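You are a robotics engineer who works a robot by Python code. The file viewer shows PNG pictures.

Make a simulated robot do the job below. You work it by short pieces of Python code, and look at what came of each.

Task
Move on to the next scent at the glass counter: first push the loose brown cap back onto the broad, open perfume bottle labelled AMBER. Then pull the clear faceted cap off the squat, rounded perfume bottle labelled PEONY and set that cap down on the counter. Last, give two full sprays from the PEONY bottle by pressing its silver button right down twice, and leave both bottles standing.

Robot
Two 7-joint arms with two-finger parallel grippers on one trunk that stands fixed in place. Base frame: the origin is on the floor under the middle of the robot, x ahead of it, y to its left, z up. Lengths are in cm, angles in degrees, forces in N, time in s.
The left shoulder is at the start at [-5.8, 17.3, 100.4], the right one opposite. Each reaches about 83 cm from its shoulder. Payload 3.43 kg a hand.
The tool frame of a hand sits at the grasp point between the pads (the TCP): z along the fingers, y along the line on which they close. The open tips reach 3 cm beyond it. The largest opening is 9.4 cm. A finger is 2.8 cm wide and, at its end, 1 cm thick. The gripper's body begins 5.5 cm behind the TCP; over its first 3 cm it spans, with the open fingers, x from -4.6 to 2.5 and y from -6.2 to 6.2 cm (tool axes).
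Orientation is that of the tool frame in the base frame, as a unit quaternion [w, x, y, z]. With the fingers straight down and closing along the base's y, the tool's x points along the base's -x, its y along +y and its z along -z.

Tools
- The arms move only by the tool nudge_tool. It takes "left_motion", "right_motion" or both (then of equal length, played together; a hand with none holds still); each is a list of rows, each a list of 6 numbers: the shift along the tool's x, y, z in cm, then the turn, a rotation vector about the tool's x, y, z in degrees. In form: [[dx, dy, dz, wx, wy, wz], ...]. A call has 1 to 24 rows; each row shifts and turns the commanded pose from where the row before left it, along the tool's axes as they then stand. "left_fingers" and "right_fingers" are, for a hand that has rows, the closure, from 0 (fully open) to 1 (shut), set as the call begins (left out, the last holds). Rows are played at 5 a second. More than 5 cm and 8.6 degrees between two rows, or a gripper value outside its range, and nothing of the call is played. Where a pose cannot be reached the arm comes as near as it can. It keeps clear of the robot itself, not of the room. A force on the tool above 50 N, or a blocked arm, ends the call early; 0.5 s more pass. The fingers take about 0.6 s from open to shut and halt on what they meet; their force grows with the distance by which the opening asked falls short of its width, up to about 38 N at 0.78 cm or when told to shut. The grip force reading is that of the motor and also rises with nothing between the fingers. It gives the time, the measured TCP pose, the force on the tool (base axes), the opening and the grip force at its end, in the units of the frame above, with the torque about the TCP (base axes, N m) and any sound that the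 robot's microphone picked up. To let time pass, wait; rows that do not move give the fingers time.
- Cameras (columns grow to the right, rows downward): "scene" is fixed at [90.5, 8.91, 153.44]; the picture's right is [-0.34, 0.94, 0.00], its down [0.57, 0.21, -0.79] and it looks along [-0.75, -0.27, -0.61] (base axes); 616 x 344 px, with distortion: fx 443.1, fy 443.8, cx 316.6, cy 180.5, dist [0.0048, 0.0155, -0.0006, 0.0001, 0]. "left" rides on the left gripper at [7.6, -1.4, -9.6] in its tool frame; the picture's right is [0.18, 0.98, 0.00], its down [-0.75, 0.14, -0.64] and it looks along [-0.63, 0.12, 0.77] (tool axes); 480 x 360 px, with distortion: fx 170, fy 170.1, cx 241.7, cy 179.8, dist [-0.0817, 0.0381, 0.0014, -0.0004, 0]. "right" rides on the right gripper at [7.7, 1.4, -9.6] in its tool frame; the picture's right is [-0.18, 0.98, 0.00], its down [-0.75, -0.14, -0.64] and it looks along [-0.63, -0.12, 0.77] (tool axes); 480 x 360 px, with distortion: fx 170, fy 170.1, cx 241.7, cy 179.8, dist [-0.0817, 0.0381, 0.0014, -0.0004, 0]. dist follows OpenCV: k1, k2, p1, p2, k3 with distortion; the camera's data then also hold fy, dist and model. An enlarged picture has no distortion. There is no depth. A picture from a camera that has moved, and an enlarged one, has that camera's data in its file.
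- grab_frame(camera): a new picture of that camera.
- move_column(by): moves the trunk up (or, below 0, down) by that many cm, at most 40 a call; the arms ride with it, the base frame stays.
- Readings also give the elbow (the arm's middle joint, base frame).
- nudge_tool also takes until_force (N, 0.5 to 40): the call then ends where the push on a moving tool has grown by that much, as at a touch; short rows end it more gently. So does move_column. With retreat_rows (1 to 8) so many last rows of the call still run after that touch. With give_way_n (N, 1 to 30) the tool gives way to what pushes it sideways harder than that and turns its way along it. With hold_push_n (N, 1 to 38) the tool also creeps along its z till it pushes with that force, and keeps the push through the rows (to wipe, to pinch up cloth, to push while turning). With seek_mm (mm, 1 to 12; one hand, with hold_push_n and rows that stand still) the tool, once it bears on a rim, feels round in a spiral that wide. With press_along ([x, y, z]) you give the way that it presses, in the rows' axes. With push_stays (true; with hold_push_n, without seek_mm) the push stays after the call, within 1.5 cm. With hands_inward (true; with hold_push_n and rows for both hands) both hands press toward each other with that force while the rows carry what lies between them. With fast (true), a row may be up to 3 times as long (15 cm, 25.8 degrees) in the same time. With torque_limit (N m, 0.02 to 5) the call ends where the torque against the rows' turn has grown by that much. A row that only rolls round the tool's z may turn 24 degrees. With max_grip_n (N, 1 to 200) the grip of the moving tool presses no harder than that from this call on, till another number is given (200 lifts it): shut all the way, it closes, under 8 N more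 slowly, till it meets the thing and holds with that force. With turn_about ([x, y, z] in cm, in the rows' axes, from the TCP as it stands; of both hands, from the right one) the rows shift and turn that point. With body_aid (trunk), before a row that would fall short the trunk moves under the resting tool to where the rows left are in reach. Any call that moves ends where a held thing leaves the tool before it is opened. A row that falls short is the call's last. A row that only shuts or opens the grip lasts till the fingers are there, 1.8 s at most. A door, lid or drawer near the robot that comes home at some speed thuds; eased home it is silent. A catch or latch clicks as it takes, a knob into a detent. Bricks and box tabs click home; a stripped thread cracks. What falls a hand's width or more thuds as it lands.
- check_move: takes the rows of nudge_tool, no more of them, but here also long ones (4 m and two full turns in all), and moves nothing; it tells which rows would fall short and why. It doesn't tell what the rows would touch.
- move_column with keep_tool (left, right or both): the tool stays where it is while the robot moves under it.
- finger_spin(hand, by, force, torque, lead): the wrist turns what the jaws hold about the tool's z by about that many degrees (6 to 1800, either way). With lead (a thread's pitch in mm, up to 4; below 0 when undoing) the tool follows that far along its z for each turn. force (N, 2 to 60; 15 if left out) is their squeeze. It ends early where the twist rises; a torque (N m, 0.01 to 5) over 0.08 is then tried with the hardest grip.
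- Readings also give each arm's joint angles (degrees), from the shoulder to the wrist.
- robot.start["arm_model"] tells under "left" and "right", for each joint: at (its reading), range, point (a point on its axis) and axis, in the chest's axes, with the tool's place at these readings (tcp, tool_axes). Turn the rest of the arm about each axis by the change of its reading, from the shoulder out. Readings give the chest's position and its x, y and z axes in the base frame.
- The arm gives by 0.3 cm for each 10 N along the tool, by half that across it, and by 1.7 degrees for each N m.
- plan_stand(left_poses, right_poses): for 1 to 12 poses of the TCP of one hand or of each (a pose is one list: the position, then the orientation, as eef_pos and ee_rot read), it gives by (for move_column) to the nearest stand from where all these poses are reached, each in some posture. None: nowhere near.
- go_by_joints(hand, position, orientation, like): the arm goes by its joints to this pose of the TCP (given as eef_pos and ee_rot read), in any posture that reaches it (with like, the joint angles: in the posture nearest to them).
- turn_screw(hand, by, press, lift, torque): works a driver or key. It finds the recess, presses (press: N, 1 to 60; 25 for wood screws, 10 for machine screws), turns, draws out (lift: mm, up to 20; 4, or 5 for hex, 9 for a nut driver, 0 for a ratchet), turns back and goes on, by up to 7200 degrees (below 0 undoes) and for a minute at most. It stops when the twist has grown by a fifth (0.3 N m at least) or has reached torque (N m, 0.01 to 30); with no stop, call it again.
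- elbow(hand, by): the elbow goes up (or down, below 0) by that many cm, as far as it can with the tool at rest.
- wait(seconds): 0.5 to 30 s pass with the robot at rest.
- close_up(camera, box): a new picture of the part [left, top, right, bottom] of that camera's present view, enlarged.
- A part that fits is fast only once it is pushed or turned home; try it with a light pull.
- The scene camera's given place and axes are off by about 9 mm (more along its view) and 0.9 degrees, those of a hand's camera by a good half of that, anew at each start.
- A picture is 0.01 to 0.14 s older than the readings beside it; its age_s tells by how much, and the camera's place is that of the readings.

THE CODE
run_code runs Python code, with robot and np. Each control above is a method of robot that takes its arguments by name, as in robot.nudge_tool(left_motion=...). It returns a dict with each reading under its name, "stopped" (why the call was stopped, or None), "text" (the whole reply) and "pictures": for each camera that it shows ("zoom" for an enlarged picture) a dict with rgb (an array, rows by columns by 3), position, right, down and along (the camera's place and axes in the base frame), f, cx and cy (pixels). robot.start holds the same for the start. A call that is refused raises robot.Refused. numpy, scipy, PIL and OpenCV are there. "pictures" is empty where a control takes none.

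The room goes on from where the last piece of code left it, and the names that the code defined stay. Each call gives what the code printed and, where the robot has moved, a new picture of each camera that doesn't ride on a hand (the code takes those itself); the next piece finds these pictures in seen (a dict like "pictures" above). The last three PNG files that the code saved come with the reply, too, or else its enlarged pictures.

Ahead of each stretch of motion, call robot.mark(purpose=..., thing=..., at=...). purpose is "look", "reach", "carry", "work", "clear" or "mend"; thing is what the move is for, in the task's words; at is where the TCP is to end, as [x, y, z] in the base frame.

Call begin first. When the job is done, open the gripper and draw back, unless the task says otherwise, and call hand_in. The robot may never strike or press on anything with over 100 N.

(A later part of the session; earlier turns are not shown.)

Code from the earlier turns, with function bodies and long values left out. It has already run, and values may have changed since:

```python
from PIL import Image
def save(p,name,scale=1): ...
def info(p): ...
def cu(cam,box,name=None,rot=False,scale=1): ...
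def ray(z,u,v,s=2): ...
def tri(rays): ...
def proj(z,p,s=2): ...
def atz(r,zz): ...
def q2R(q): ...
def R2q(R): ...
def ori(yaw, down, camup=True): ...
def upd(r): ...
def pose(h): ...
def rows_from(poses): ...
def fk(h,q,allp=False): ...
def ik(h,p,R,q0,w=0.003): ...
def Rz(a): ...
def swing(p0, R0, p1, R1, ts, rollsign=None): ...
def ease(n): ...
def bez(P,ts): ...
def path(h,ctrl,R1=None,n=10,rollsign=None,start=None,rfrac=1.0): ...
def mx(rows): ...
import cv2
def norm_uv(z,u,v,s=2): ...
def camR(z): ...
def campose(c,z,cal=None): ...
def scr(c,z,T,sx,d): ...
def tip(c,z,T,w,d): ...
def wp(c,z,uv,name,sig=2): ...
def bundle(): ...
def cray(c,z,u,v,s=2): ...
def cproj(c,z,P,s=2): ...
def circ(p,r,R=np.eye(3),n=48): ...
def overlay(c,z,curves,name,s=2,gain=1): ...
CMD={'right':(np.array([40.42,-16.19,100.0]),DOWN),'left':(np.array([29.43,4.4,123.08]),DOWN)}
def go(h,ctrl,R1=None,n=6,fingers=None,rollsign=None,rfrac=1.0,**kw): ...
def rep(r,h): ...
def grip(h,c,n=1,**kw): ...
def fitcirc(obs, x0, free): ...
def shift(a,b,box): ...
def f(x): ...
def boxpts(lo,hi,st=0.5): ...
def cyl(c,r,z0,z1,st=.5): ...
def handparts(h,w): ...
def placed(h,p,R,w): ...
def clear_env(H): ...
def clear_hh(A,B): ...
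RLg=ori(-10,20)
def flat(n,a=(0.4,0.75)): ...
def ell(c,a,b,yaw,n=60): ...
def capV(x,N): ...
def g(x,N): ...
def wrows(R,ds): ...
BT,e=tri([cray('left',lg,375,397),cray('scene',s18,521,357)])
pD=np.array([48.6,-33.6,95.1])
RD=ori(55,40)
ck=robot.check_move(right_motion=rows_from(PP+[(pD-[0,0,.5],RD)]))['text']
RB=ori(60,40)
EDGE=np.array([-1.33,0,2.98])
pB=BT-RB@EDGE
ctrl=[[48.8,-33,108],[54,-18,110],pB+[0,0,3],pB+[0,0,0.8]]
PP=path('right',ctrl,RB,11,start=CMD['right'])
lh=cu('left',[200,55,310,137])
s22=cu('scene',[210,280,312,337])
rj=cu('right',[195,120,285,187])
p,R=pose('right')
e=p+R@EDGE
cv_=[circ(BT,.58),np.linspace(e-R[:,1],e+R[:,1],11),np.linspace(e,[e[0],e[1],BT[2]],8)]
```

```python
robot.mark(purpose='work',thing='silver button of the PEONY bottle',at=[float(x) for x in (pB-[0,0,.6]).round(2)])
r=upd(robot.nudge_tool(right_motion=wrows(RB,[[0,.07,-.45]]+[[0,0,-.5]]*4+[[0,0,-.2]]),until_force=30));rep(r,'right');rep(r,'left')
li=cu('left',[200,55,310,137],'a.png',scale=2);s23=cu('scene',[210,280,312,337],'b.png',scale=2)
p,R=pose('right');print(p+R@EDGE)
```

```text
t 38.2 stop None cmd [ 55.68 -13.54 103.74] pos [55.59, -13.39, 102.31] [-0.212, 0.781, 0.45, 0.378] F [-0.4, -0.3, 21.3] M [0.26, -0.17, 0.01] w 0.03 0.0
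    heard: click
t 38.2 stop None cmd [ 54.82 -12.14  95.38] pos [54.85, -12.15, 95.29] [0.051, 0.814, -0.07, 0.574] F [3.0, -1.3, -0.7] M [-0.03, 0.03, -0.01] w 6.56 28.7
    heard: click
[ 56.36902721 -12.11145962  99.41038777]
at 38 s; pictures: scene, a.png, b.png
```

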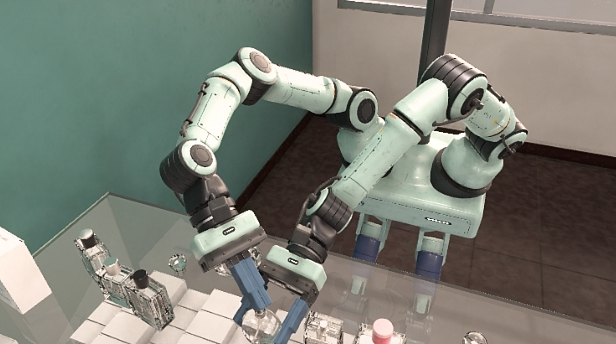

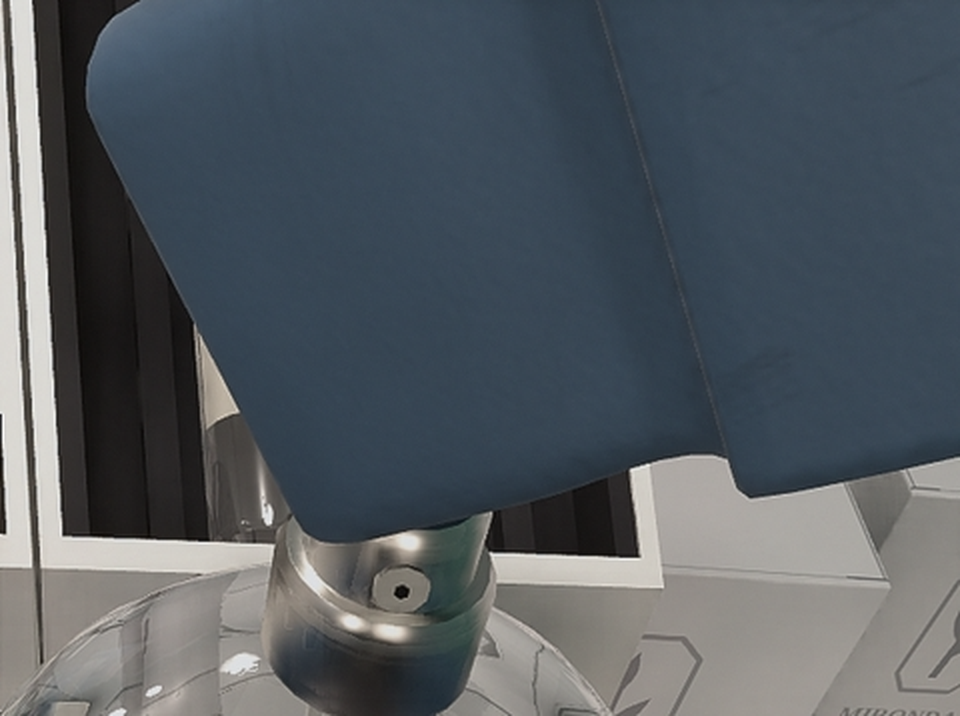

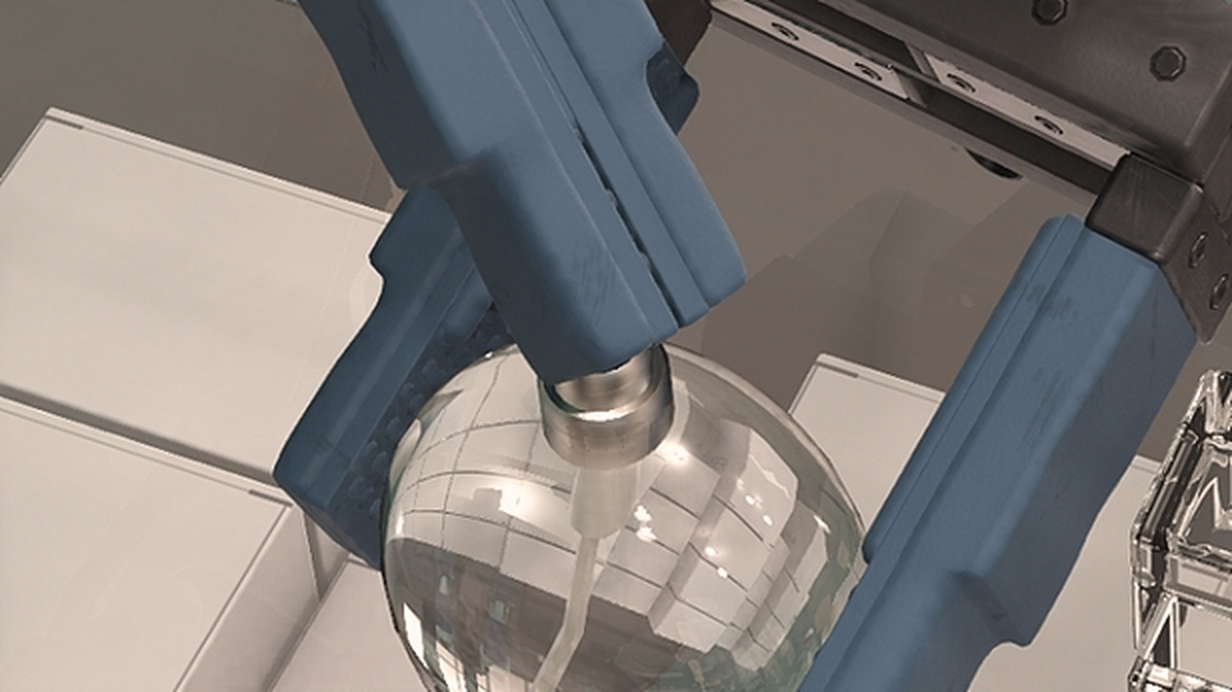

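```python
def nozzle(z_):
    g_=cv2.GaussianBlur(cv2.cvtColor(z_['rgb'].astype(np.uint8),cv2.COLOR_RGB2GRAY).astype(np.float32),(0,0),1)
    t_=cv2.GaussianBlur(cv2.cvtColor(lh['rgb'].astype(np.uint8),cv2.COLOR_RGB2GRAY).astype(np.float32),(0,0),1)[256:275,199:218]
    g_=cv2.resize(g_,None,fx=2,fy=2,interpolation=cv2.INTER_CUBIC);t_=cv2.resize(t_,None,fx=2,fy=2,interpolation=cv2.INTER_CUBIC)
    m=cv2.matchTemplate(g_[480:660,350:480],t_,cv2.TM_CCOEFF_NORMED);_,v,_,l=cv2.minMaxLoc(m);uv=(l[0]+350+19,l[1]+480+19)
    o,d=cray('left',lh,*uv);return uv,round(v,2),(o+d*(55.78-o[0])/d[0]).round(2)
r=upd(robot.nudge_tool(right_motion=wrows(RB,[[0,0,-.3]]),until_force=10));rep(r,'right')
lj=cu('left',[200,55,310,137],'a.png',scale=2)
print(nozzle(lh),nozzle(li),nozzle(lj))
```

```text
t 38.7 stop None cmd [ 55.68 -13.54 103.74] pos [55.58, -13.39, 102.3] [-0.213, 0.78, 0.449, 0.38] F [0.1, -0.2, 23.0] M [0.32, -0.19, 0.02] w 0.03 0.1
((417, 531), 1.0, array([ 55.78, -12.34,  99.62])) ((402, 592), 0.98, array([ 55.78, -12.34,  99.13])) ((401, 592), 0.98, array([ 55.78, -12.33,  99.13]))
at 39 s; pictures: scene, a.png
```

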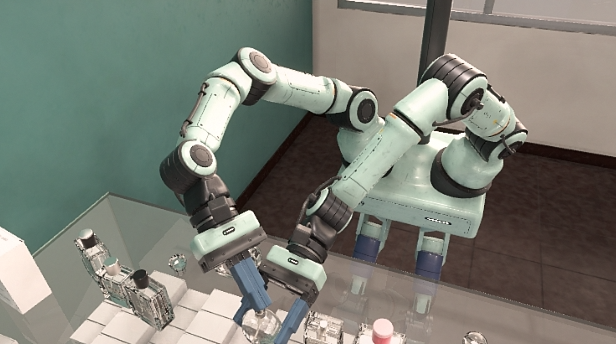

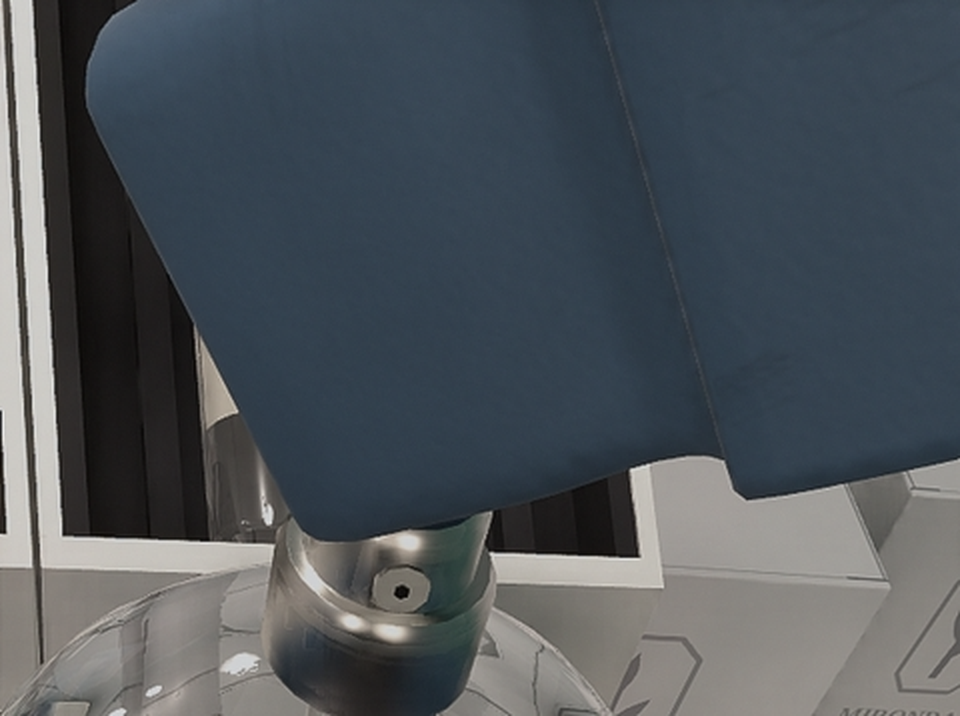

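```python
r=upd(robot.nudge_tool(right_motion=wrows(RB,[[0,0,.6],[0,0,.8],[0,0,.7],[0,0,.5]])));rep(r,'right')
lk=cu('left',[200,55,310,137],'a.png',scale=2);nz=nozzle(lk);p,R=pose('right');e=p+R@EDGE;print(nz,e)
if nz[2][2]>99.58 and nz[1]>.9 and np.linalg.norm((e-BT)[:2])<0.35 and 100.2<e[2]<101:
    d=float(e[2]-BT[2]+1.8);cxy=(BT-e)[:2]+[0,-.08]
    r=upd(robot.nudge_tool(right_motion=wrows(RB,[[cxy[0],cxy[1],-d/5]]+[[0,0,-d/5]]*4),until_force=30));rep(r,'right')
    ll=cu('left',[200,55,310,137],'b.png',scale=2);print(nozzle(ll))
```

```text
t 39.9 stop None cmd [ 55.68 -13.54 103.74] pos [55.57, -13.6, 103.34] [-0.211, 0.785, 0.451, 0.369] F [-0.4, 0.0, -1.1] M [-0.02, -0.03, -0.06] w 0.03 0.1
((417, 531), 1.0, array([ 55.78, -12.34,  99.62])) [ 56.30184371 -12.35596948 100.41321117]
t 41.3 stop None cmd [ 55.68 -13.54 103.74] pos [55.8, -13.49, 102.25] [-0.212, 0.781, 0.45, 0.377] F [-0.4, 0.1, 19.3] M [0.21, -0.16, 0.0] w 0.03 0.0
    heard: click
((402, 591), 0.82, array([ 55.78, -12.34,  99.14]))
at 41 s; pictures: scene, a.png, b.png
```

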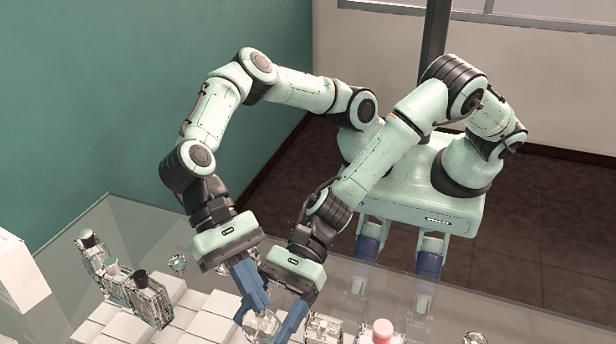

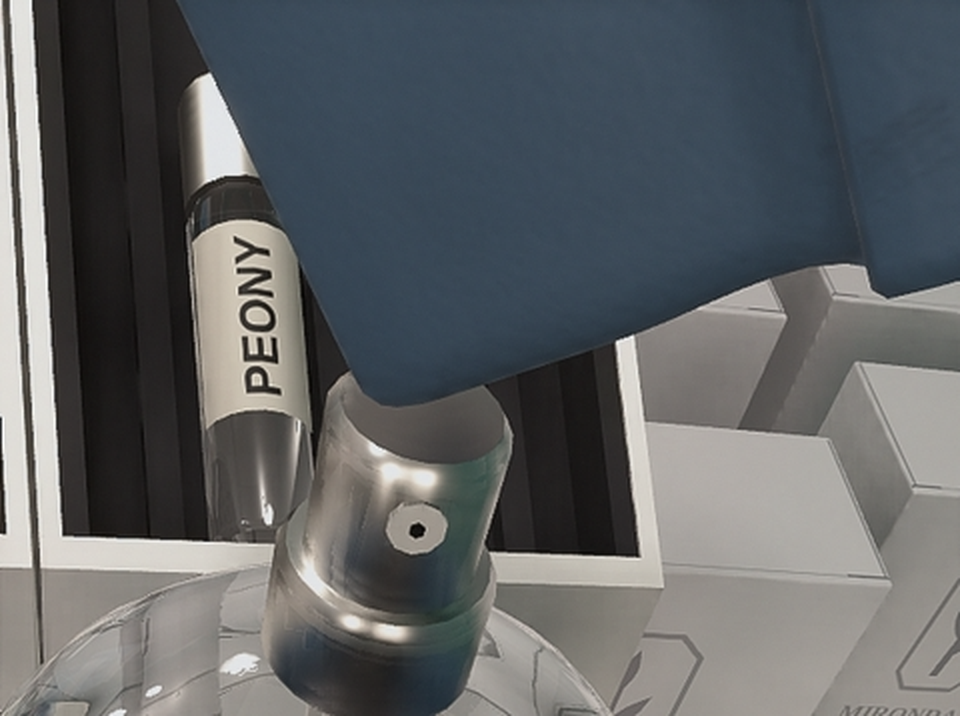

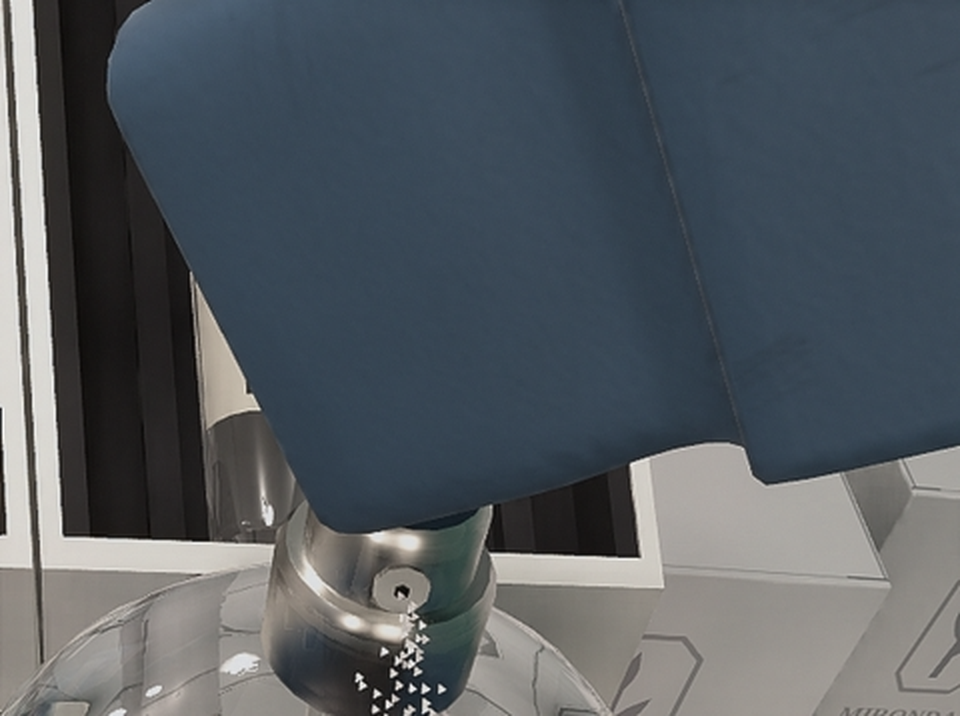

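```python
print(li['age_s'],ll['age_s'],lj['age_s'])
ims=[li,ll]
for i in range(3):
    q=robot.close_up(camera='left',box=[200,55,310,137]);ims.append(q['pictures']['zoom']);print(q.get('clock'),q['text'][:200],ims[-1]['age_s'])
lm=robot.grab_frame(camera='left')['pictures']['left'];save(lm,'b.png',2)
s24=cu('scene',[210,260,352,340],'c.png',scale=2)
Image.fromarray(np.hstack([i_['rgb'][230:360,130:280] for i_ in ims]).astype(np.uint8)).resize((1500,260)).save('a.png')
```

```text
0.026 0.038 0.028
None 4.10 times; it has an f, cx and cy of its own 0.038
None 4.10 times; it has an f, cx and cy of its own 0.038
None 4.10 times; it has an f, cx and cy of its own 0.038
at 41 s; pictures: b.png, c.png, a.png
```

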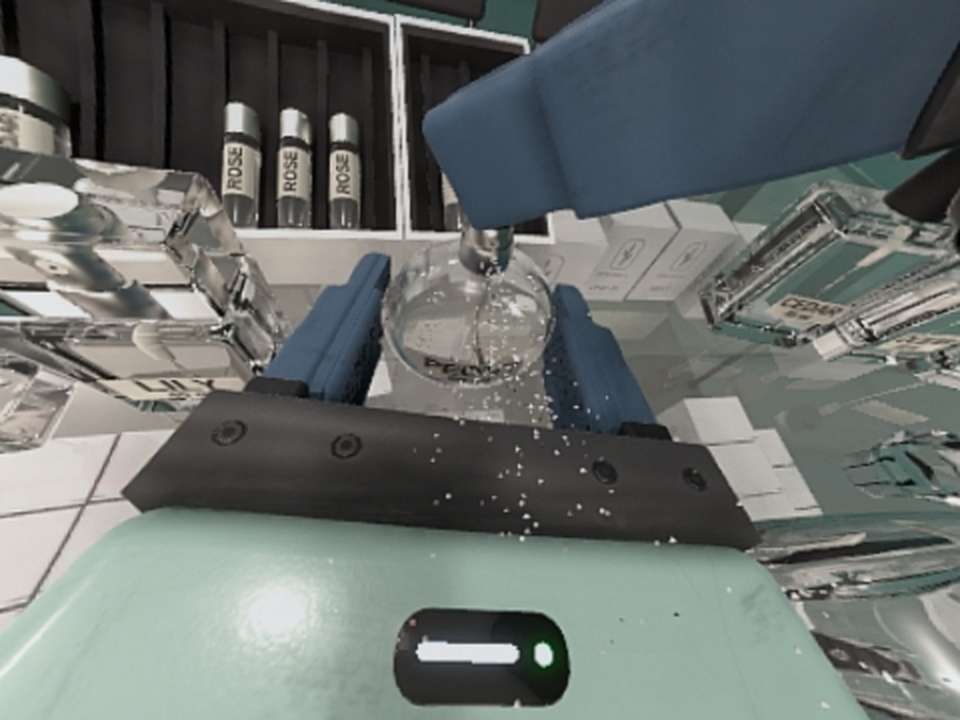

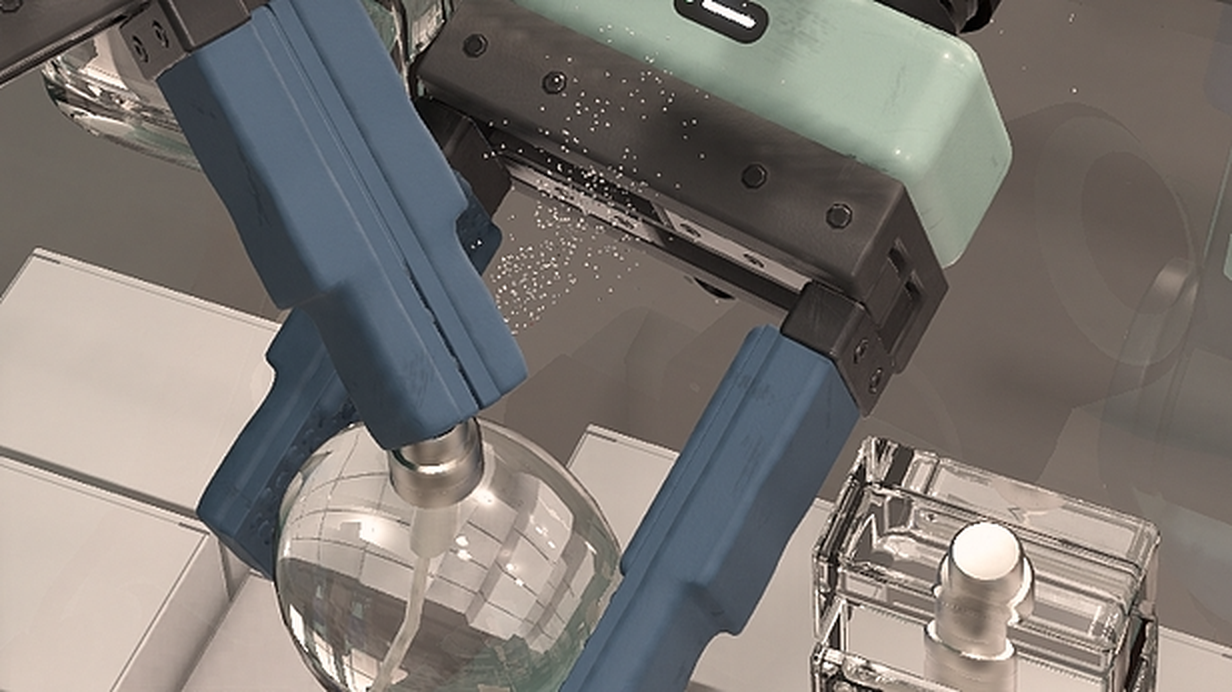

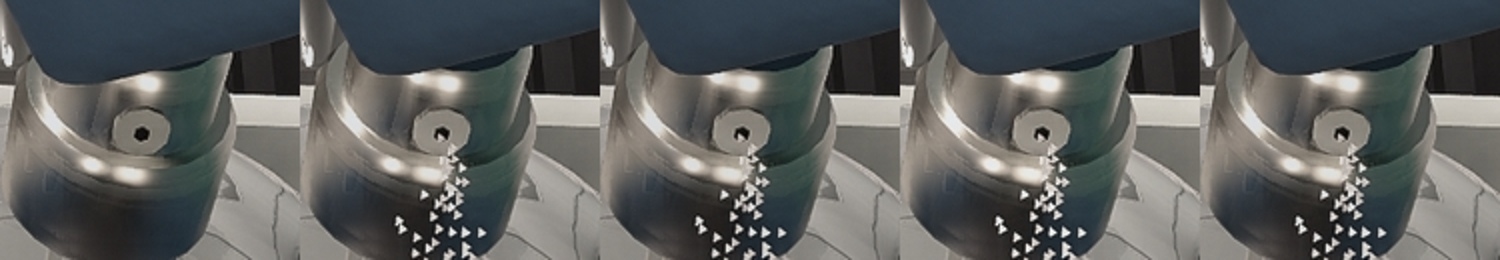

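```python
r=upd(robot.nudge_tool(right_motion=[[0]*6]));rep(r,'right')
ln=cu('left',[200,55,310,137],'a.png',scale=2);print(nozzle(ln))
s25=cu('scene',[210,260,352,340],'c.png',scale=2);print(ln['age_s'],s25['age_s'],s24['age_s'],s23['age_s'])
```

```text
t 41.6 stop None cmd [ 55.68 -13.54 103.74] pos [55.8, -13.5, 102.25] [-0.213, 0.781, 0.45, 0.378] F [-0.4, -0.2, 18.6] M [0.23, -0.1, 0.0] w 0.03 0.3
((402, 592), 0.97, array([ 55.78, -12.34,  99.13]))
0.04 0.103 0.068 0.089
at 42 s; pictures: scene, a.png, c.png
```

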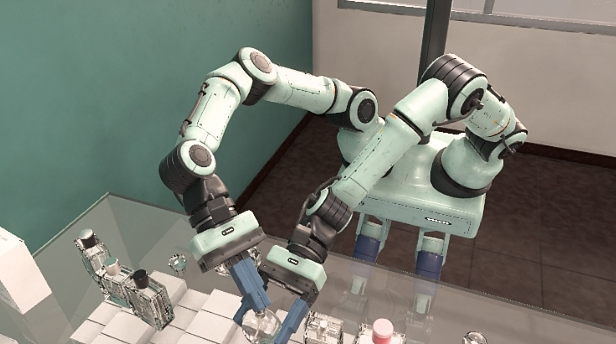

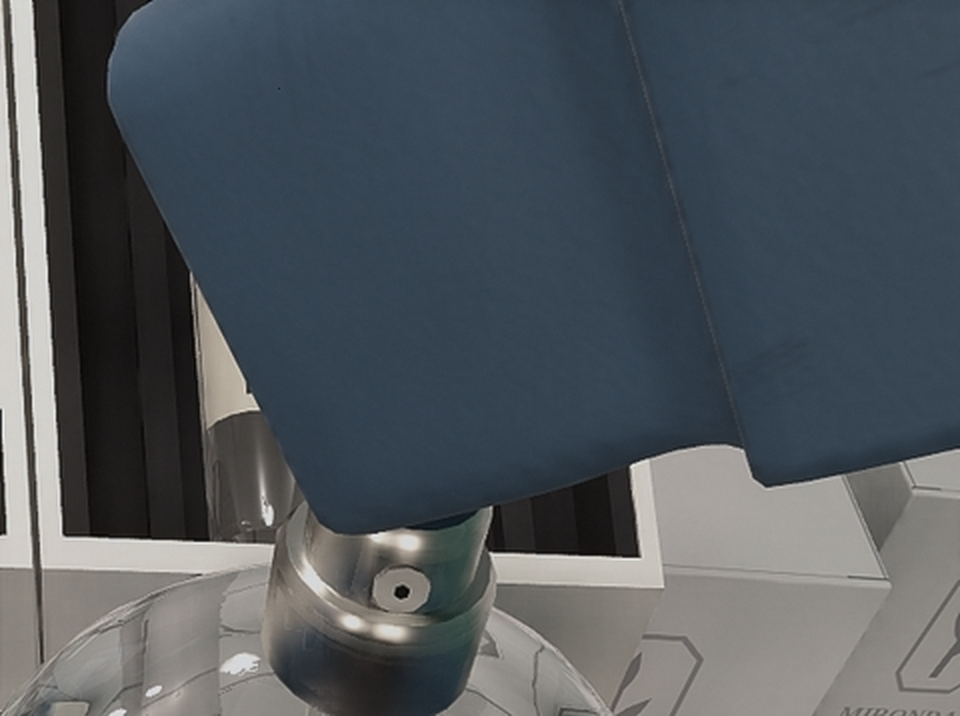

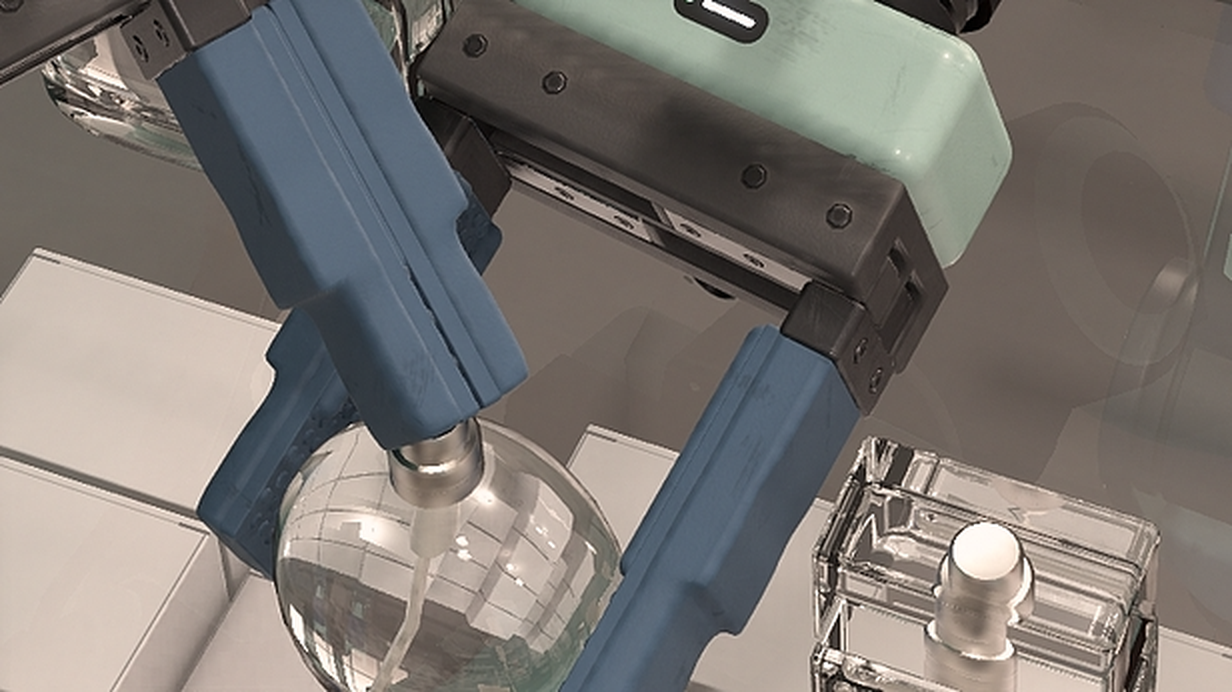

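```python
p,R=pose('right');CMD['right']=(p-[0,0,1.2],RB)
robot.mark(purpose='clear',thing='silver button of the PEONY bottle',at=[52.5,-19.5,109.5])
r=go('right',[p+[0,0,3],p+[0,-.5,5],[52.5,-19.5,109.5]],n=8)
lo=cu('left',[200,55,310,137]);print(nozzle(lo));rep(r,'left')
pl_=pose('left')[0]
pLend=pl_-15*RLg[:,2]-2.5*RLg[:,1]+[0,0,4]
LP2=[(pl_,RLg)]*3+path('left',[pl_-6*RLg[:,2],pl_-11*RLg[:,2],pLend],RLg,9,start=(pl_,RLg))
RP2=path('right',[[44,-29,116]],RB,12,start=(pose('right')[0],RB))
ok=True
for a_,b_ in zip(LP2,RP2):
    A=placed('left',*a_,8.1);B=placed('right',*b_,9.4);ce=clear_env(A);ch=clear_hh(A,B)[0];print(ce,clear_env(B),ch)
    ok&=ch[0]>2 and all(v[0]>=0.6 for v in ce.values())
ck=robot.check_move(left_motion=rows_from(LP2),right_motion=rows_from(RP2))['text'];print(ck,ok)
if ok and ck.startswith('every row'):
    robot.mark(purpose='clear',thing='PEONY bottle',at=[float(x) for x in pLend.round(1)])
    r=upd(robot.nudge_tool(left_motion=rows_from(LP2),right_motion=rows_from(RP2),left_fingers=0.14,right_fingers=0.0));rep(r,'left');rep(r,'right')
    zf=cu('scene',[180,210,420,344],'a.png',scale=2)
    s3f=cu('scene',[0,190,260,344],'b.png',scale=2)
    lf_=cu('left',[90,30,410,230],'c.png',scale=2)
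```

```text
t 43.7 stop None cmd [ 52.5 -19.5 109.5] pos [52.42, -19.52, 109.65] [-0.21, 0.786, 0.451, 0.367] F [1.0, 0.4, -0.1] M [-0.03, 0.03, -0.04] w 0.03 0.1
((417, 531), 1.0, array([ 55.78, -12.34,  99.62]))
t 43.7 stop None cmd [ 54.82 -12.14  95.38] pos [54.87, -12.15, 95.29] [0.051, 0.815, -0.07, 0.574] F [-0.3, 0.3, 0.7] M [0.04, -0.04, -0.01] w 6.56 28.4
{'amber': (0.9, 'fing'), 'lily': (0.7, 'fing'), 'counter': (1.3, 'hous')} {} (2.9, 'cam', 'fing')
{'amber': (0.9, 'fing'), 'lily': (0.7, 'fing'), 'counter': (1.3, 'hous')} {} (3.3, 'cam', 'fing')
{'amber': (0.9, 'fing'), 'lily': (0.7, 'fing'), 'counter': (1.3, 'hous')} {} (4.0, 'cam', 'fing')
{'amber': (0.9, 'fing'), 'lily': (0.7, 'fing'), 'counter': (1.3, 'hous')} {} (4.9, 'cam', 'fing')
{'amber': (0.9, 'fing'), 'lily': (0.7, 'fing'), 'counter': (1.7, 'hous')} {} (6.0, 'cam', 'fing')
{'amber': (0.9, 'fing'), 'lily': (0.7, 'fing'), 'counter': (2.3, 'hous')} {} (7.2, 'cam', 'fing')
{'amber': (1.0, 'fing'), 'lily': (1.2, 'fing'), 'counter': (3.1, 'hous')} {} (8.6, 'cam', 'fing')
{'amber': (1.2, 'fing'), 'lily': (1.5, 'fing')} {} (10.2, 'body', 'fing')
{'amber': (1.8, 'fing'), 'lily': (3.5, 'fing')} {} (11.1, 'body', 'fing')
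{'amber': (2.8, 'fing')} {} (12.0, 'body', 'fing')
{'amber': (3.7, 'fing')} {} (12.8, 'fing', 'fing')
{} {} (13.4, 'fing', 'fing')
{} {} (13.8, 'fing', 'fing')
every row is in reach True
t 46.6 stop None cmd [ 54.82 -12.14  95.38] pos [41.4, -7.09, 104.33] [0.051, 0.815, -0.07, 0.574] F [-0.3, -0.2, -0.2] M [0.03, 0.02, -0.01] w 8.05 0.0
t 46.6 stop None cmd [ 52.5 -19.5 109.5] pos [43.95, -28.96, 115.91] [-0.21, 0.786, 0.451, 0.367] F [0.0, -0.3, -0.4] M [-0.03, 0.0, 0.0] w 9.38 0.1
at 47 s; pictures: scene, a.png, b.png, c.png
```

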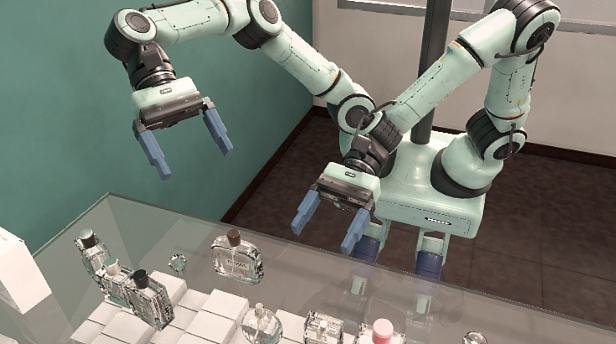

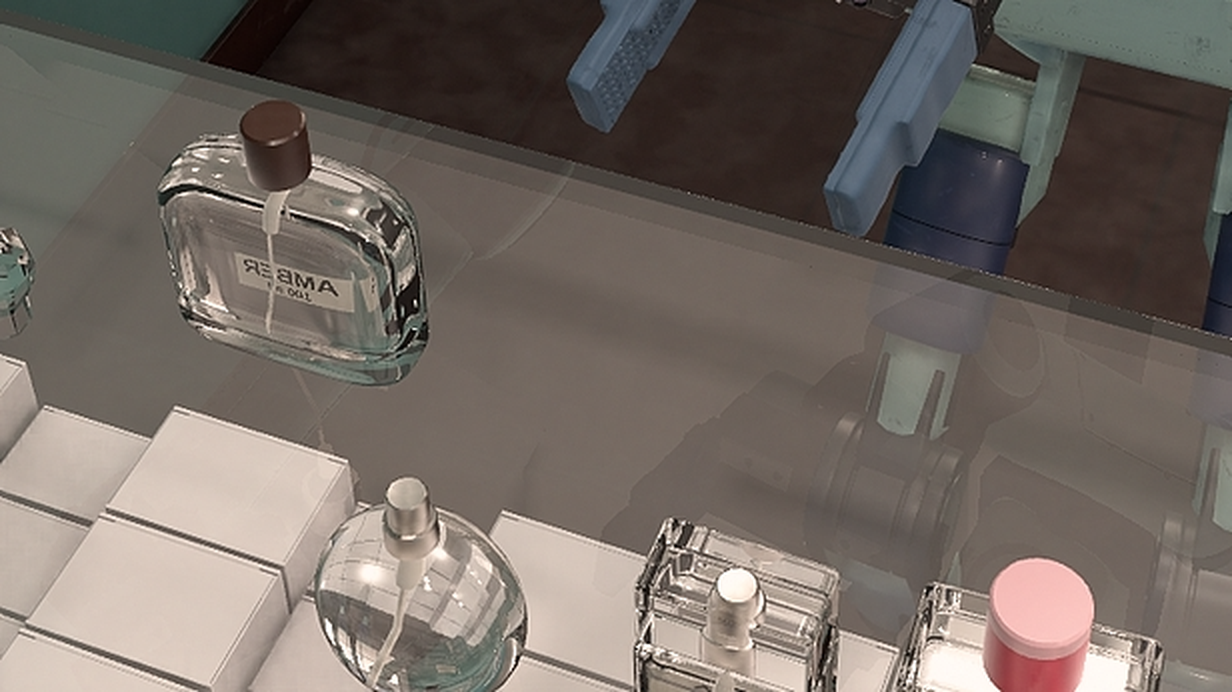

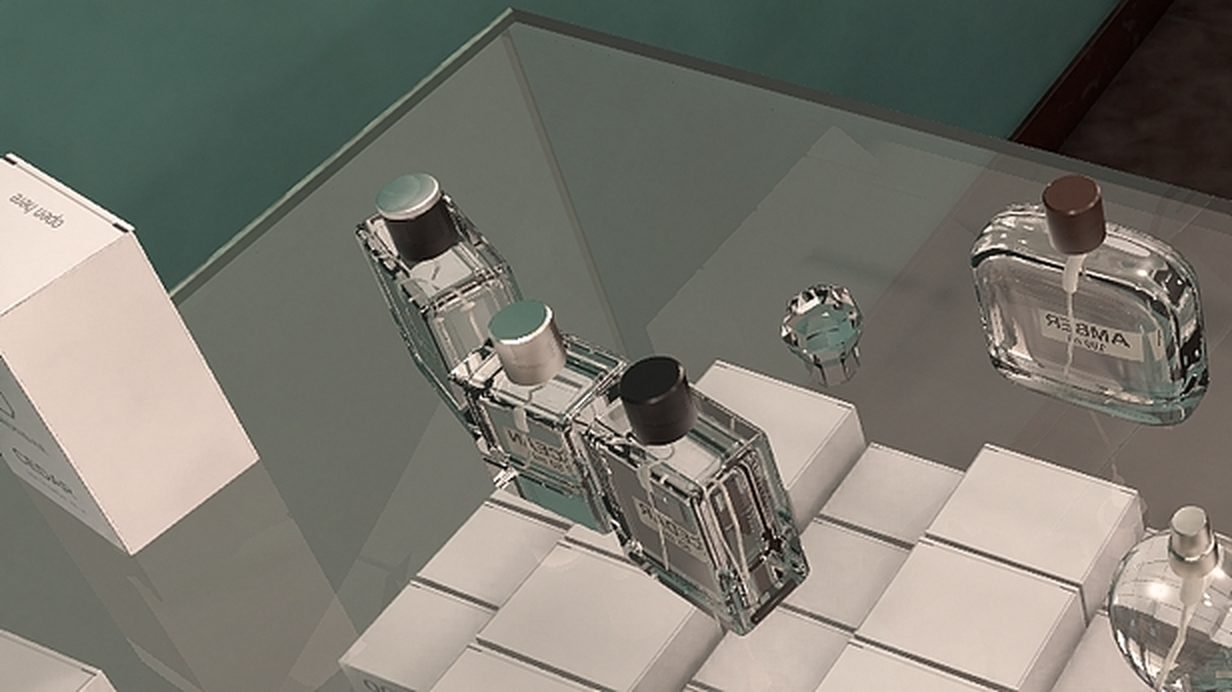

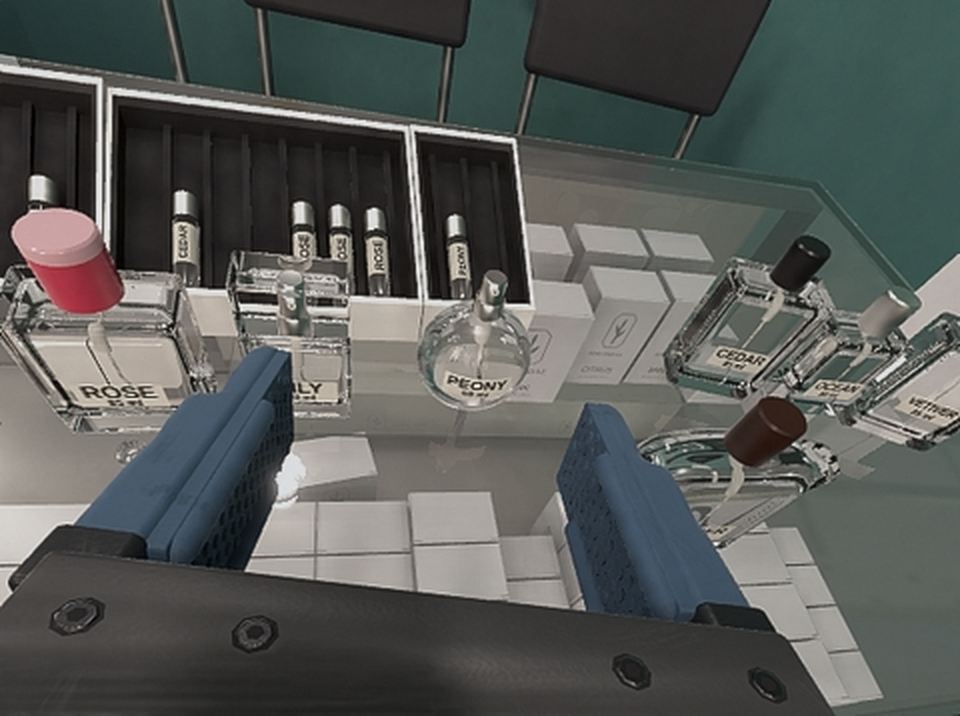

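Request:
hand_in()

```text
Handed in.
```

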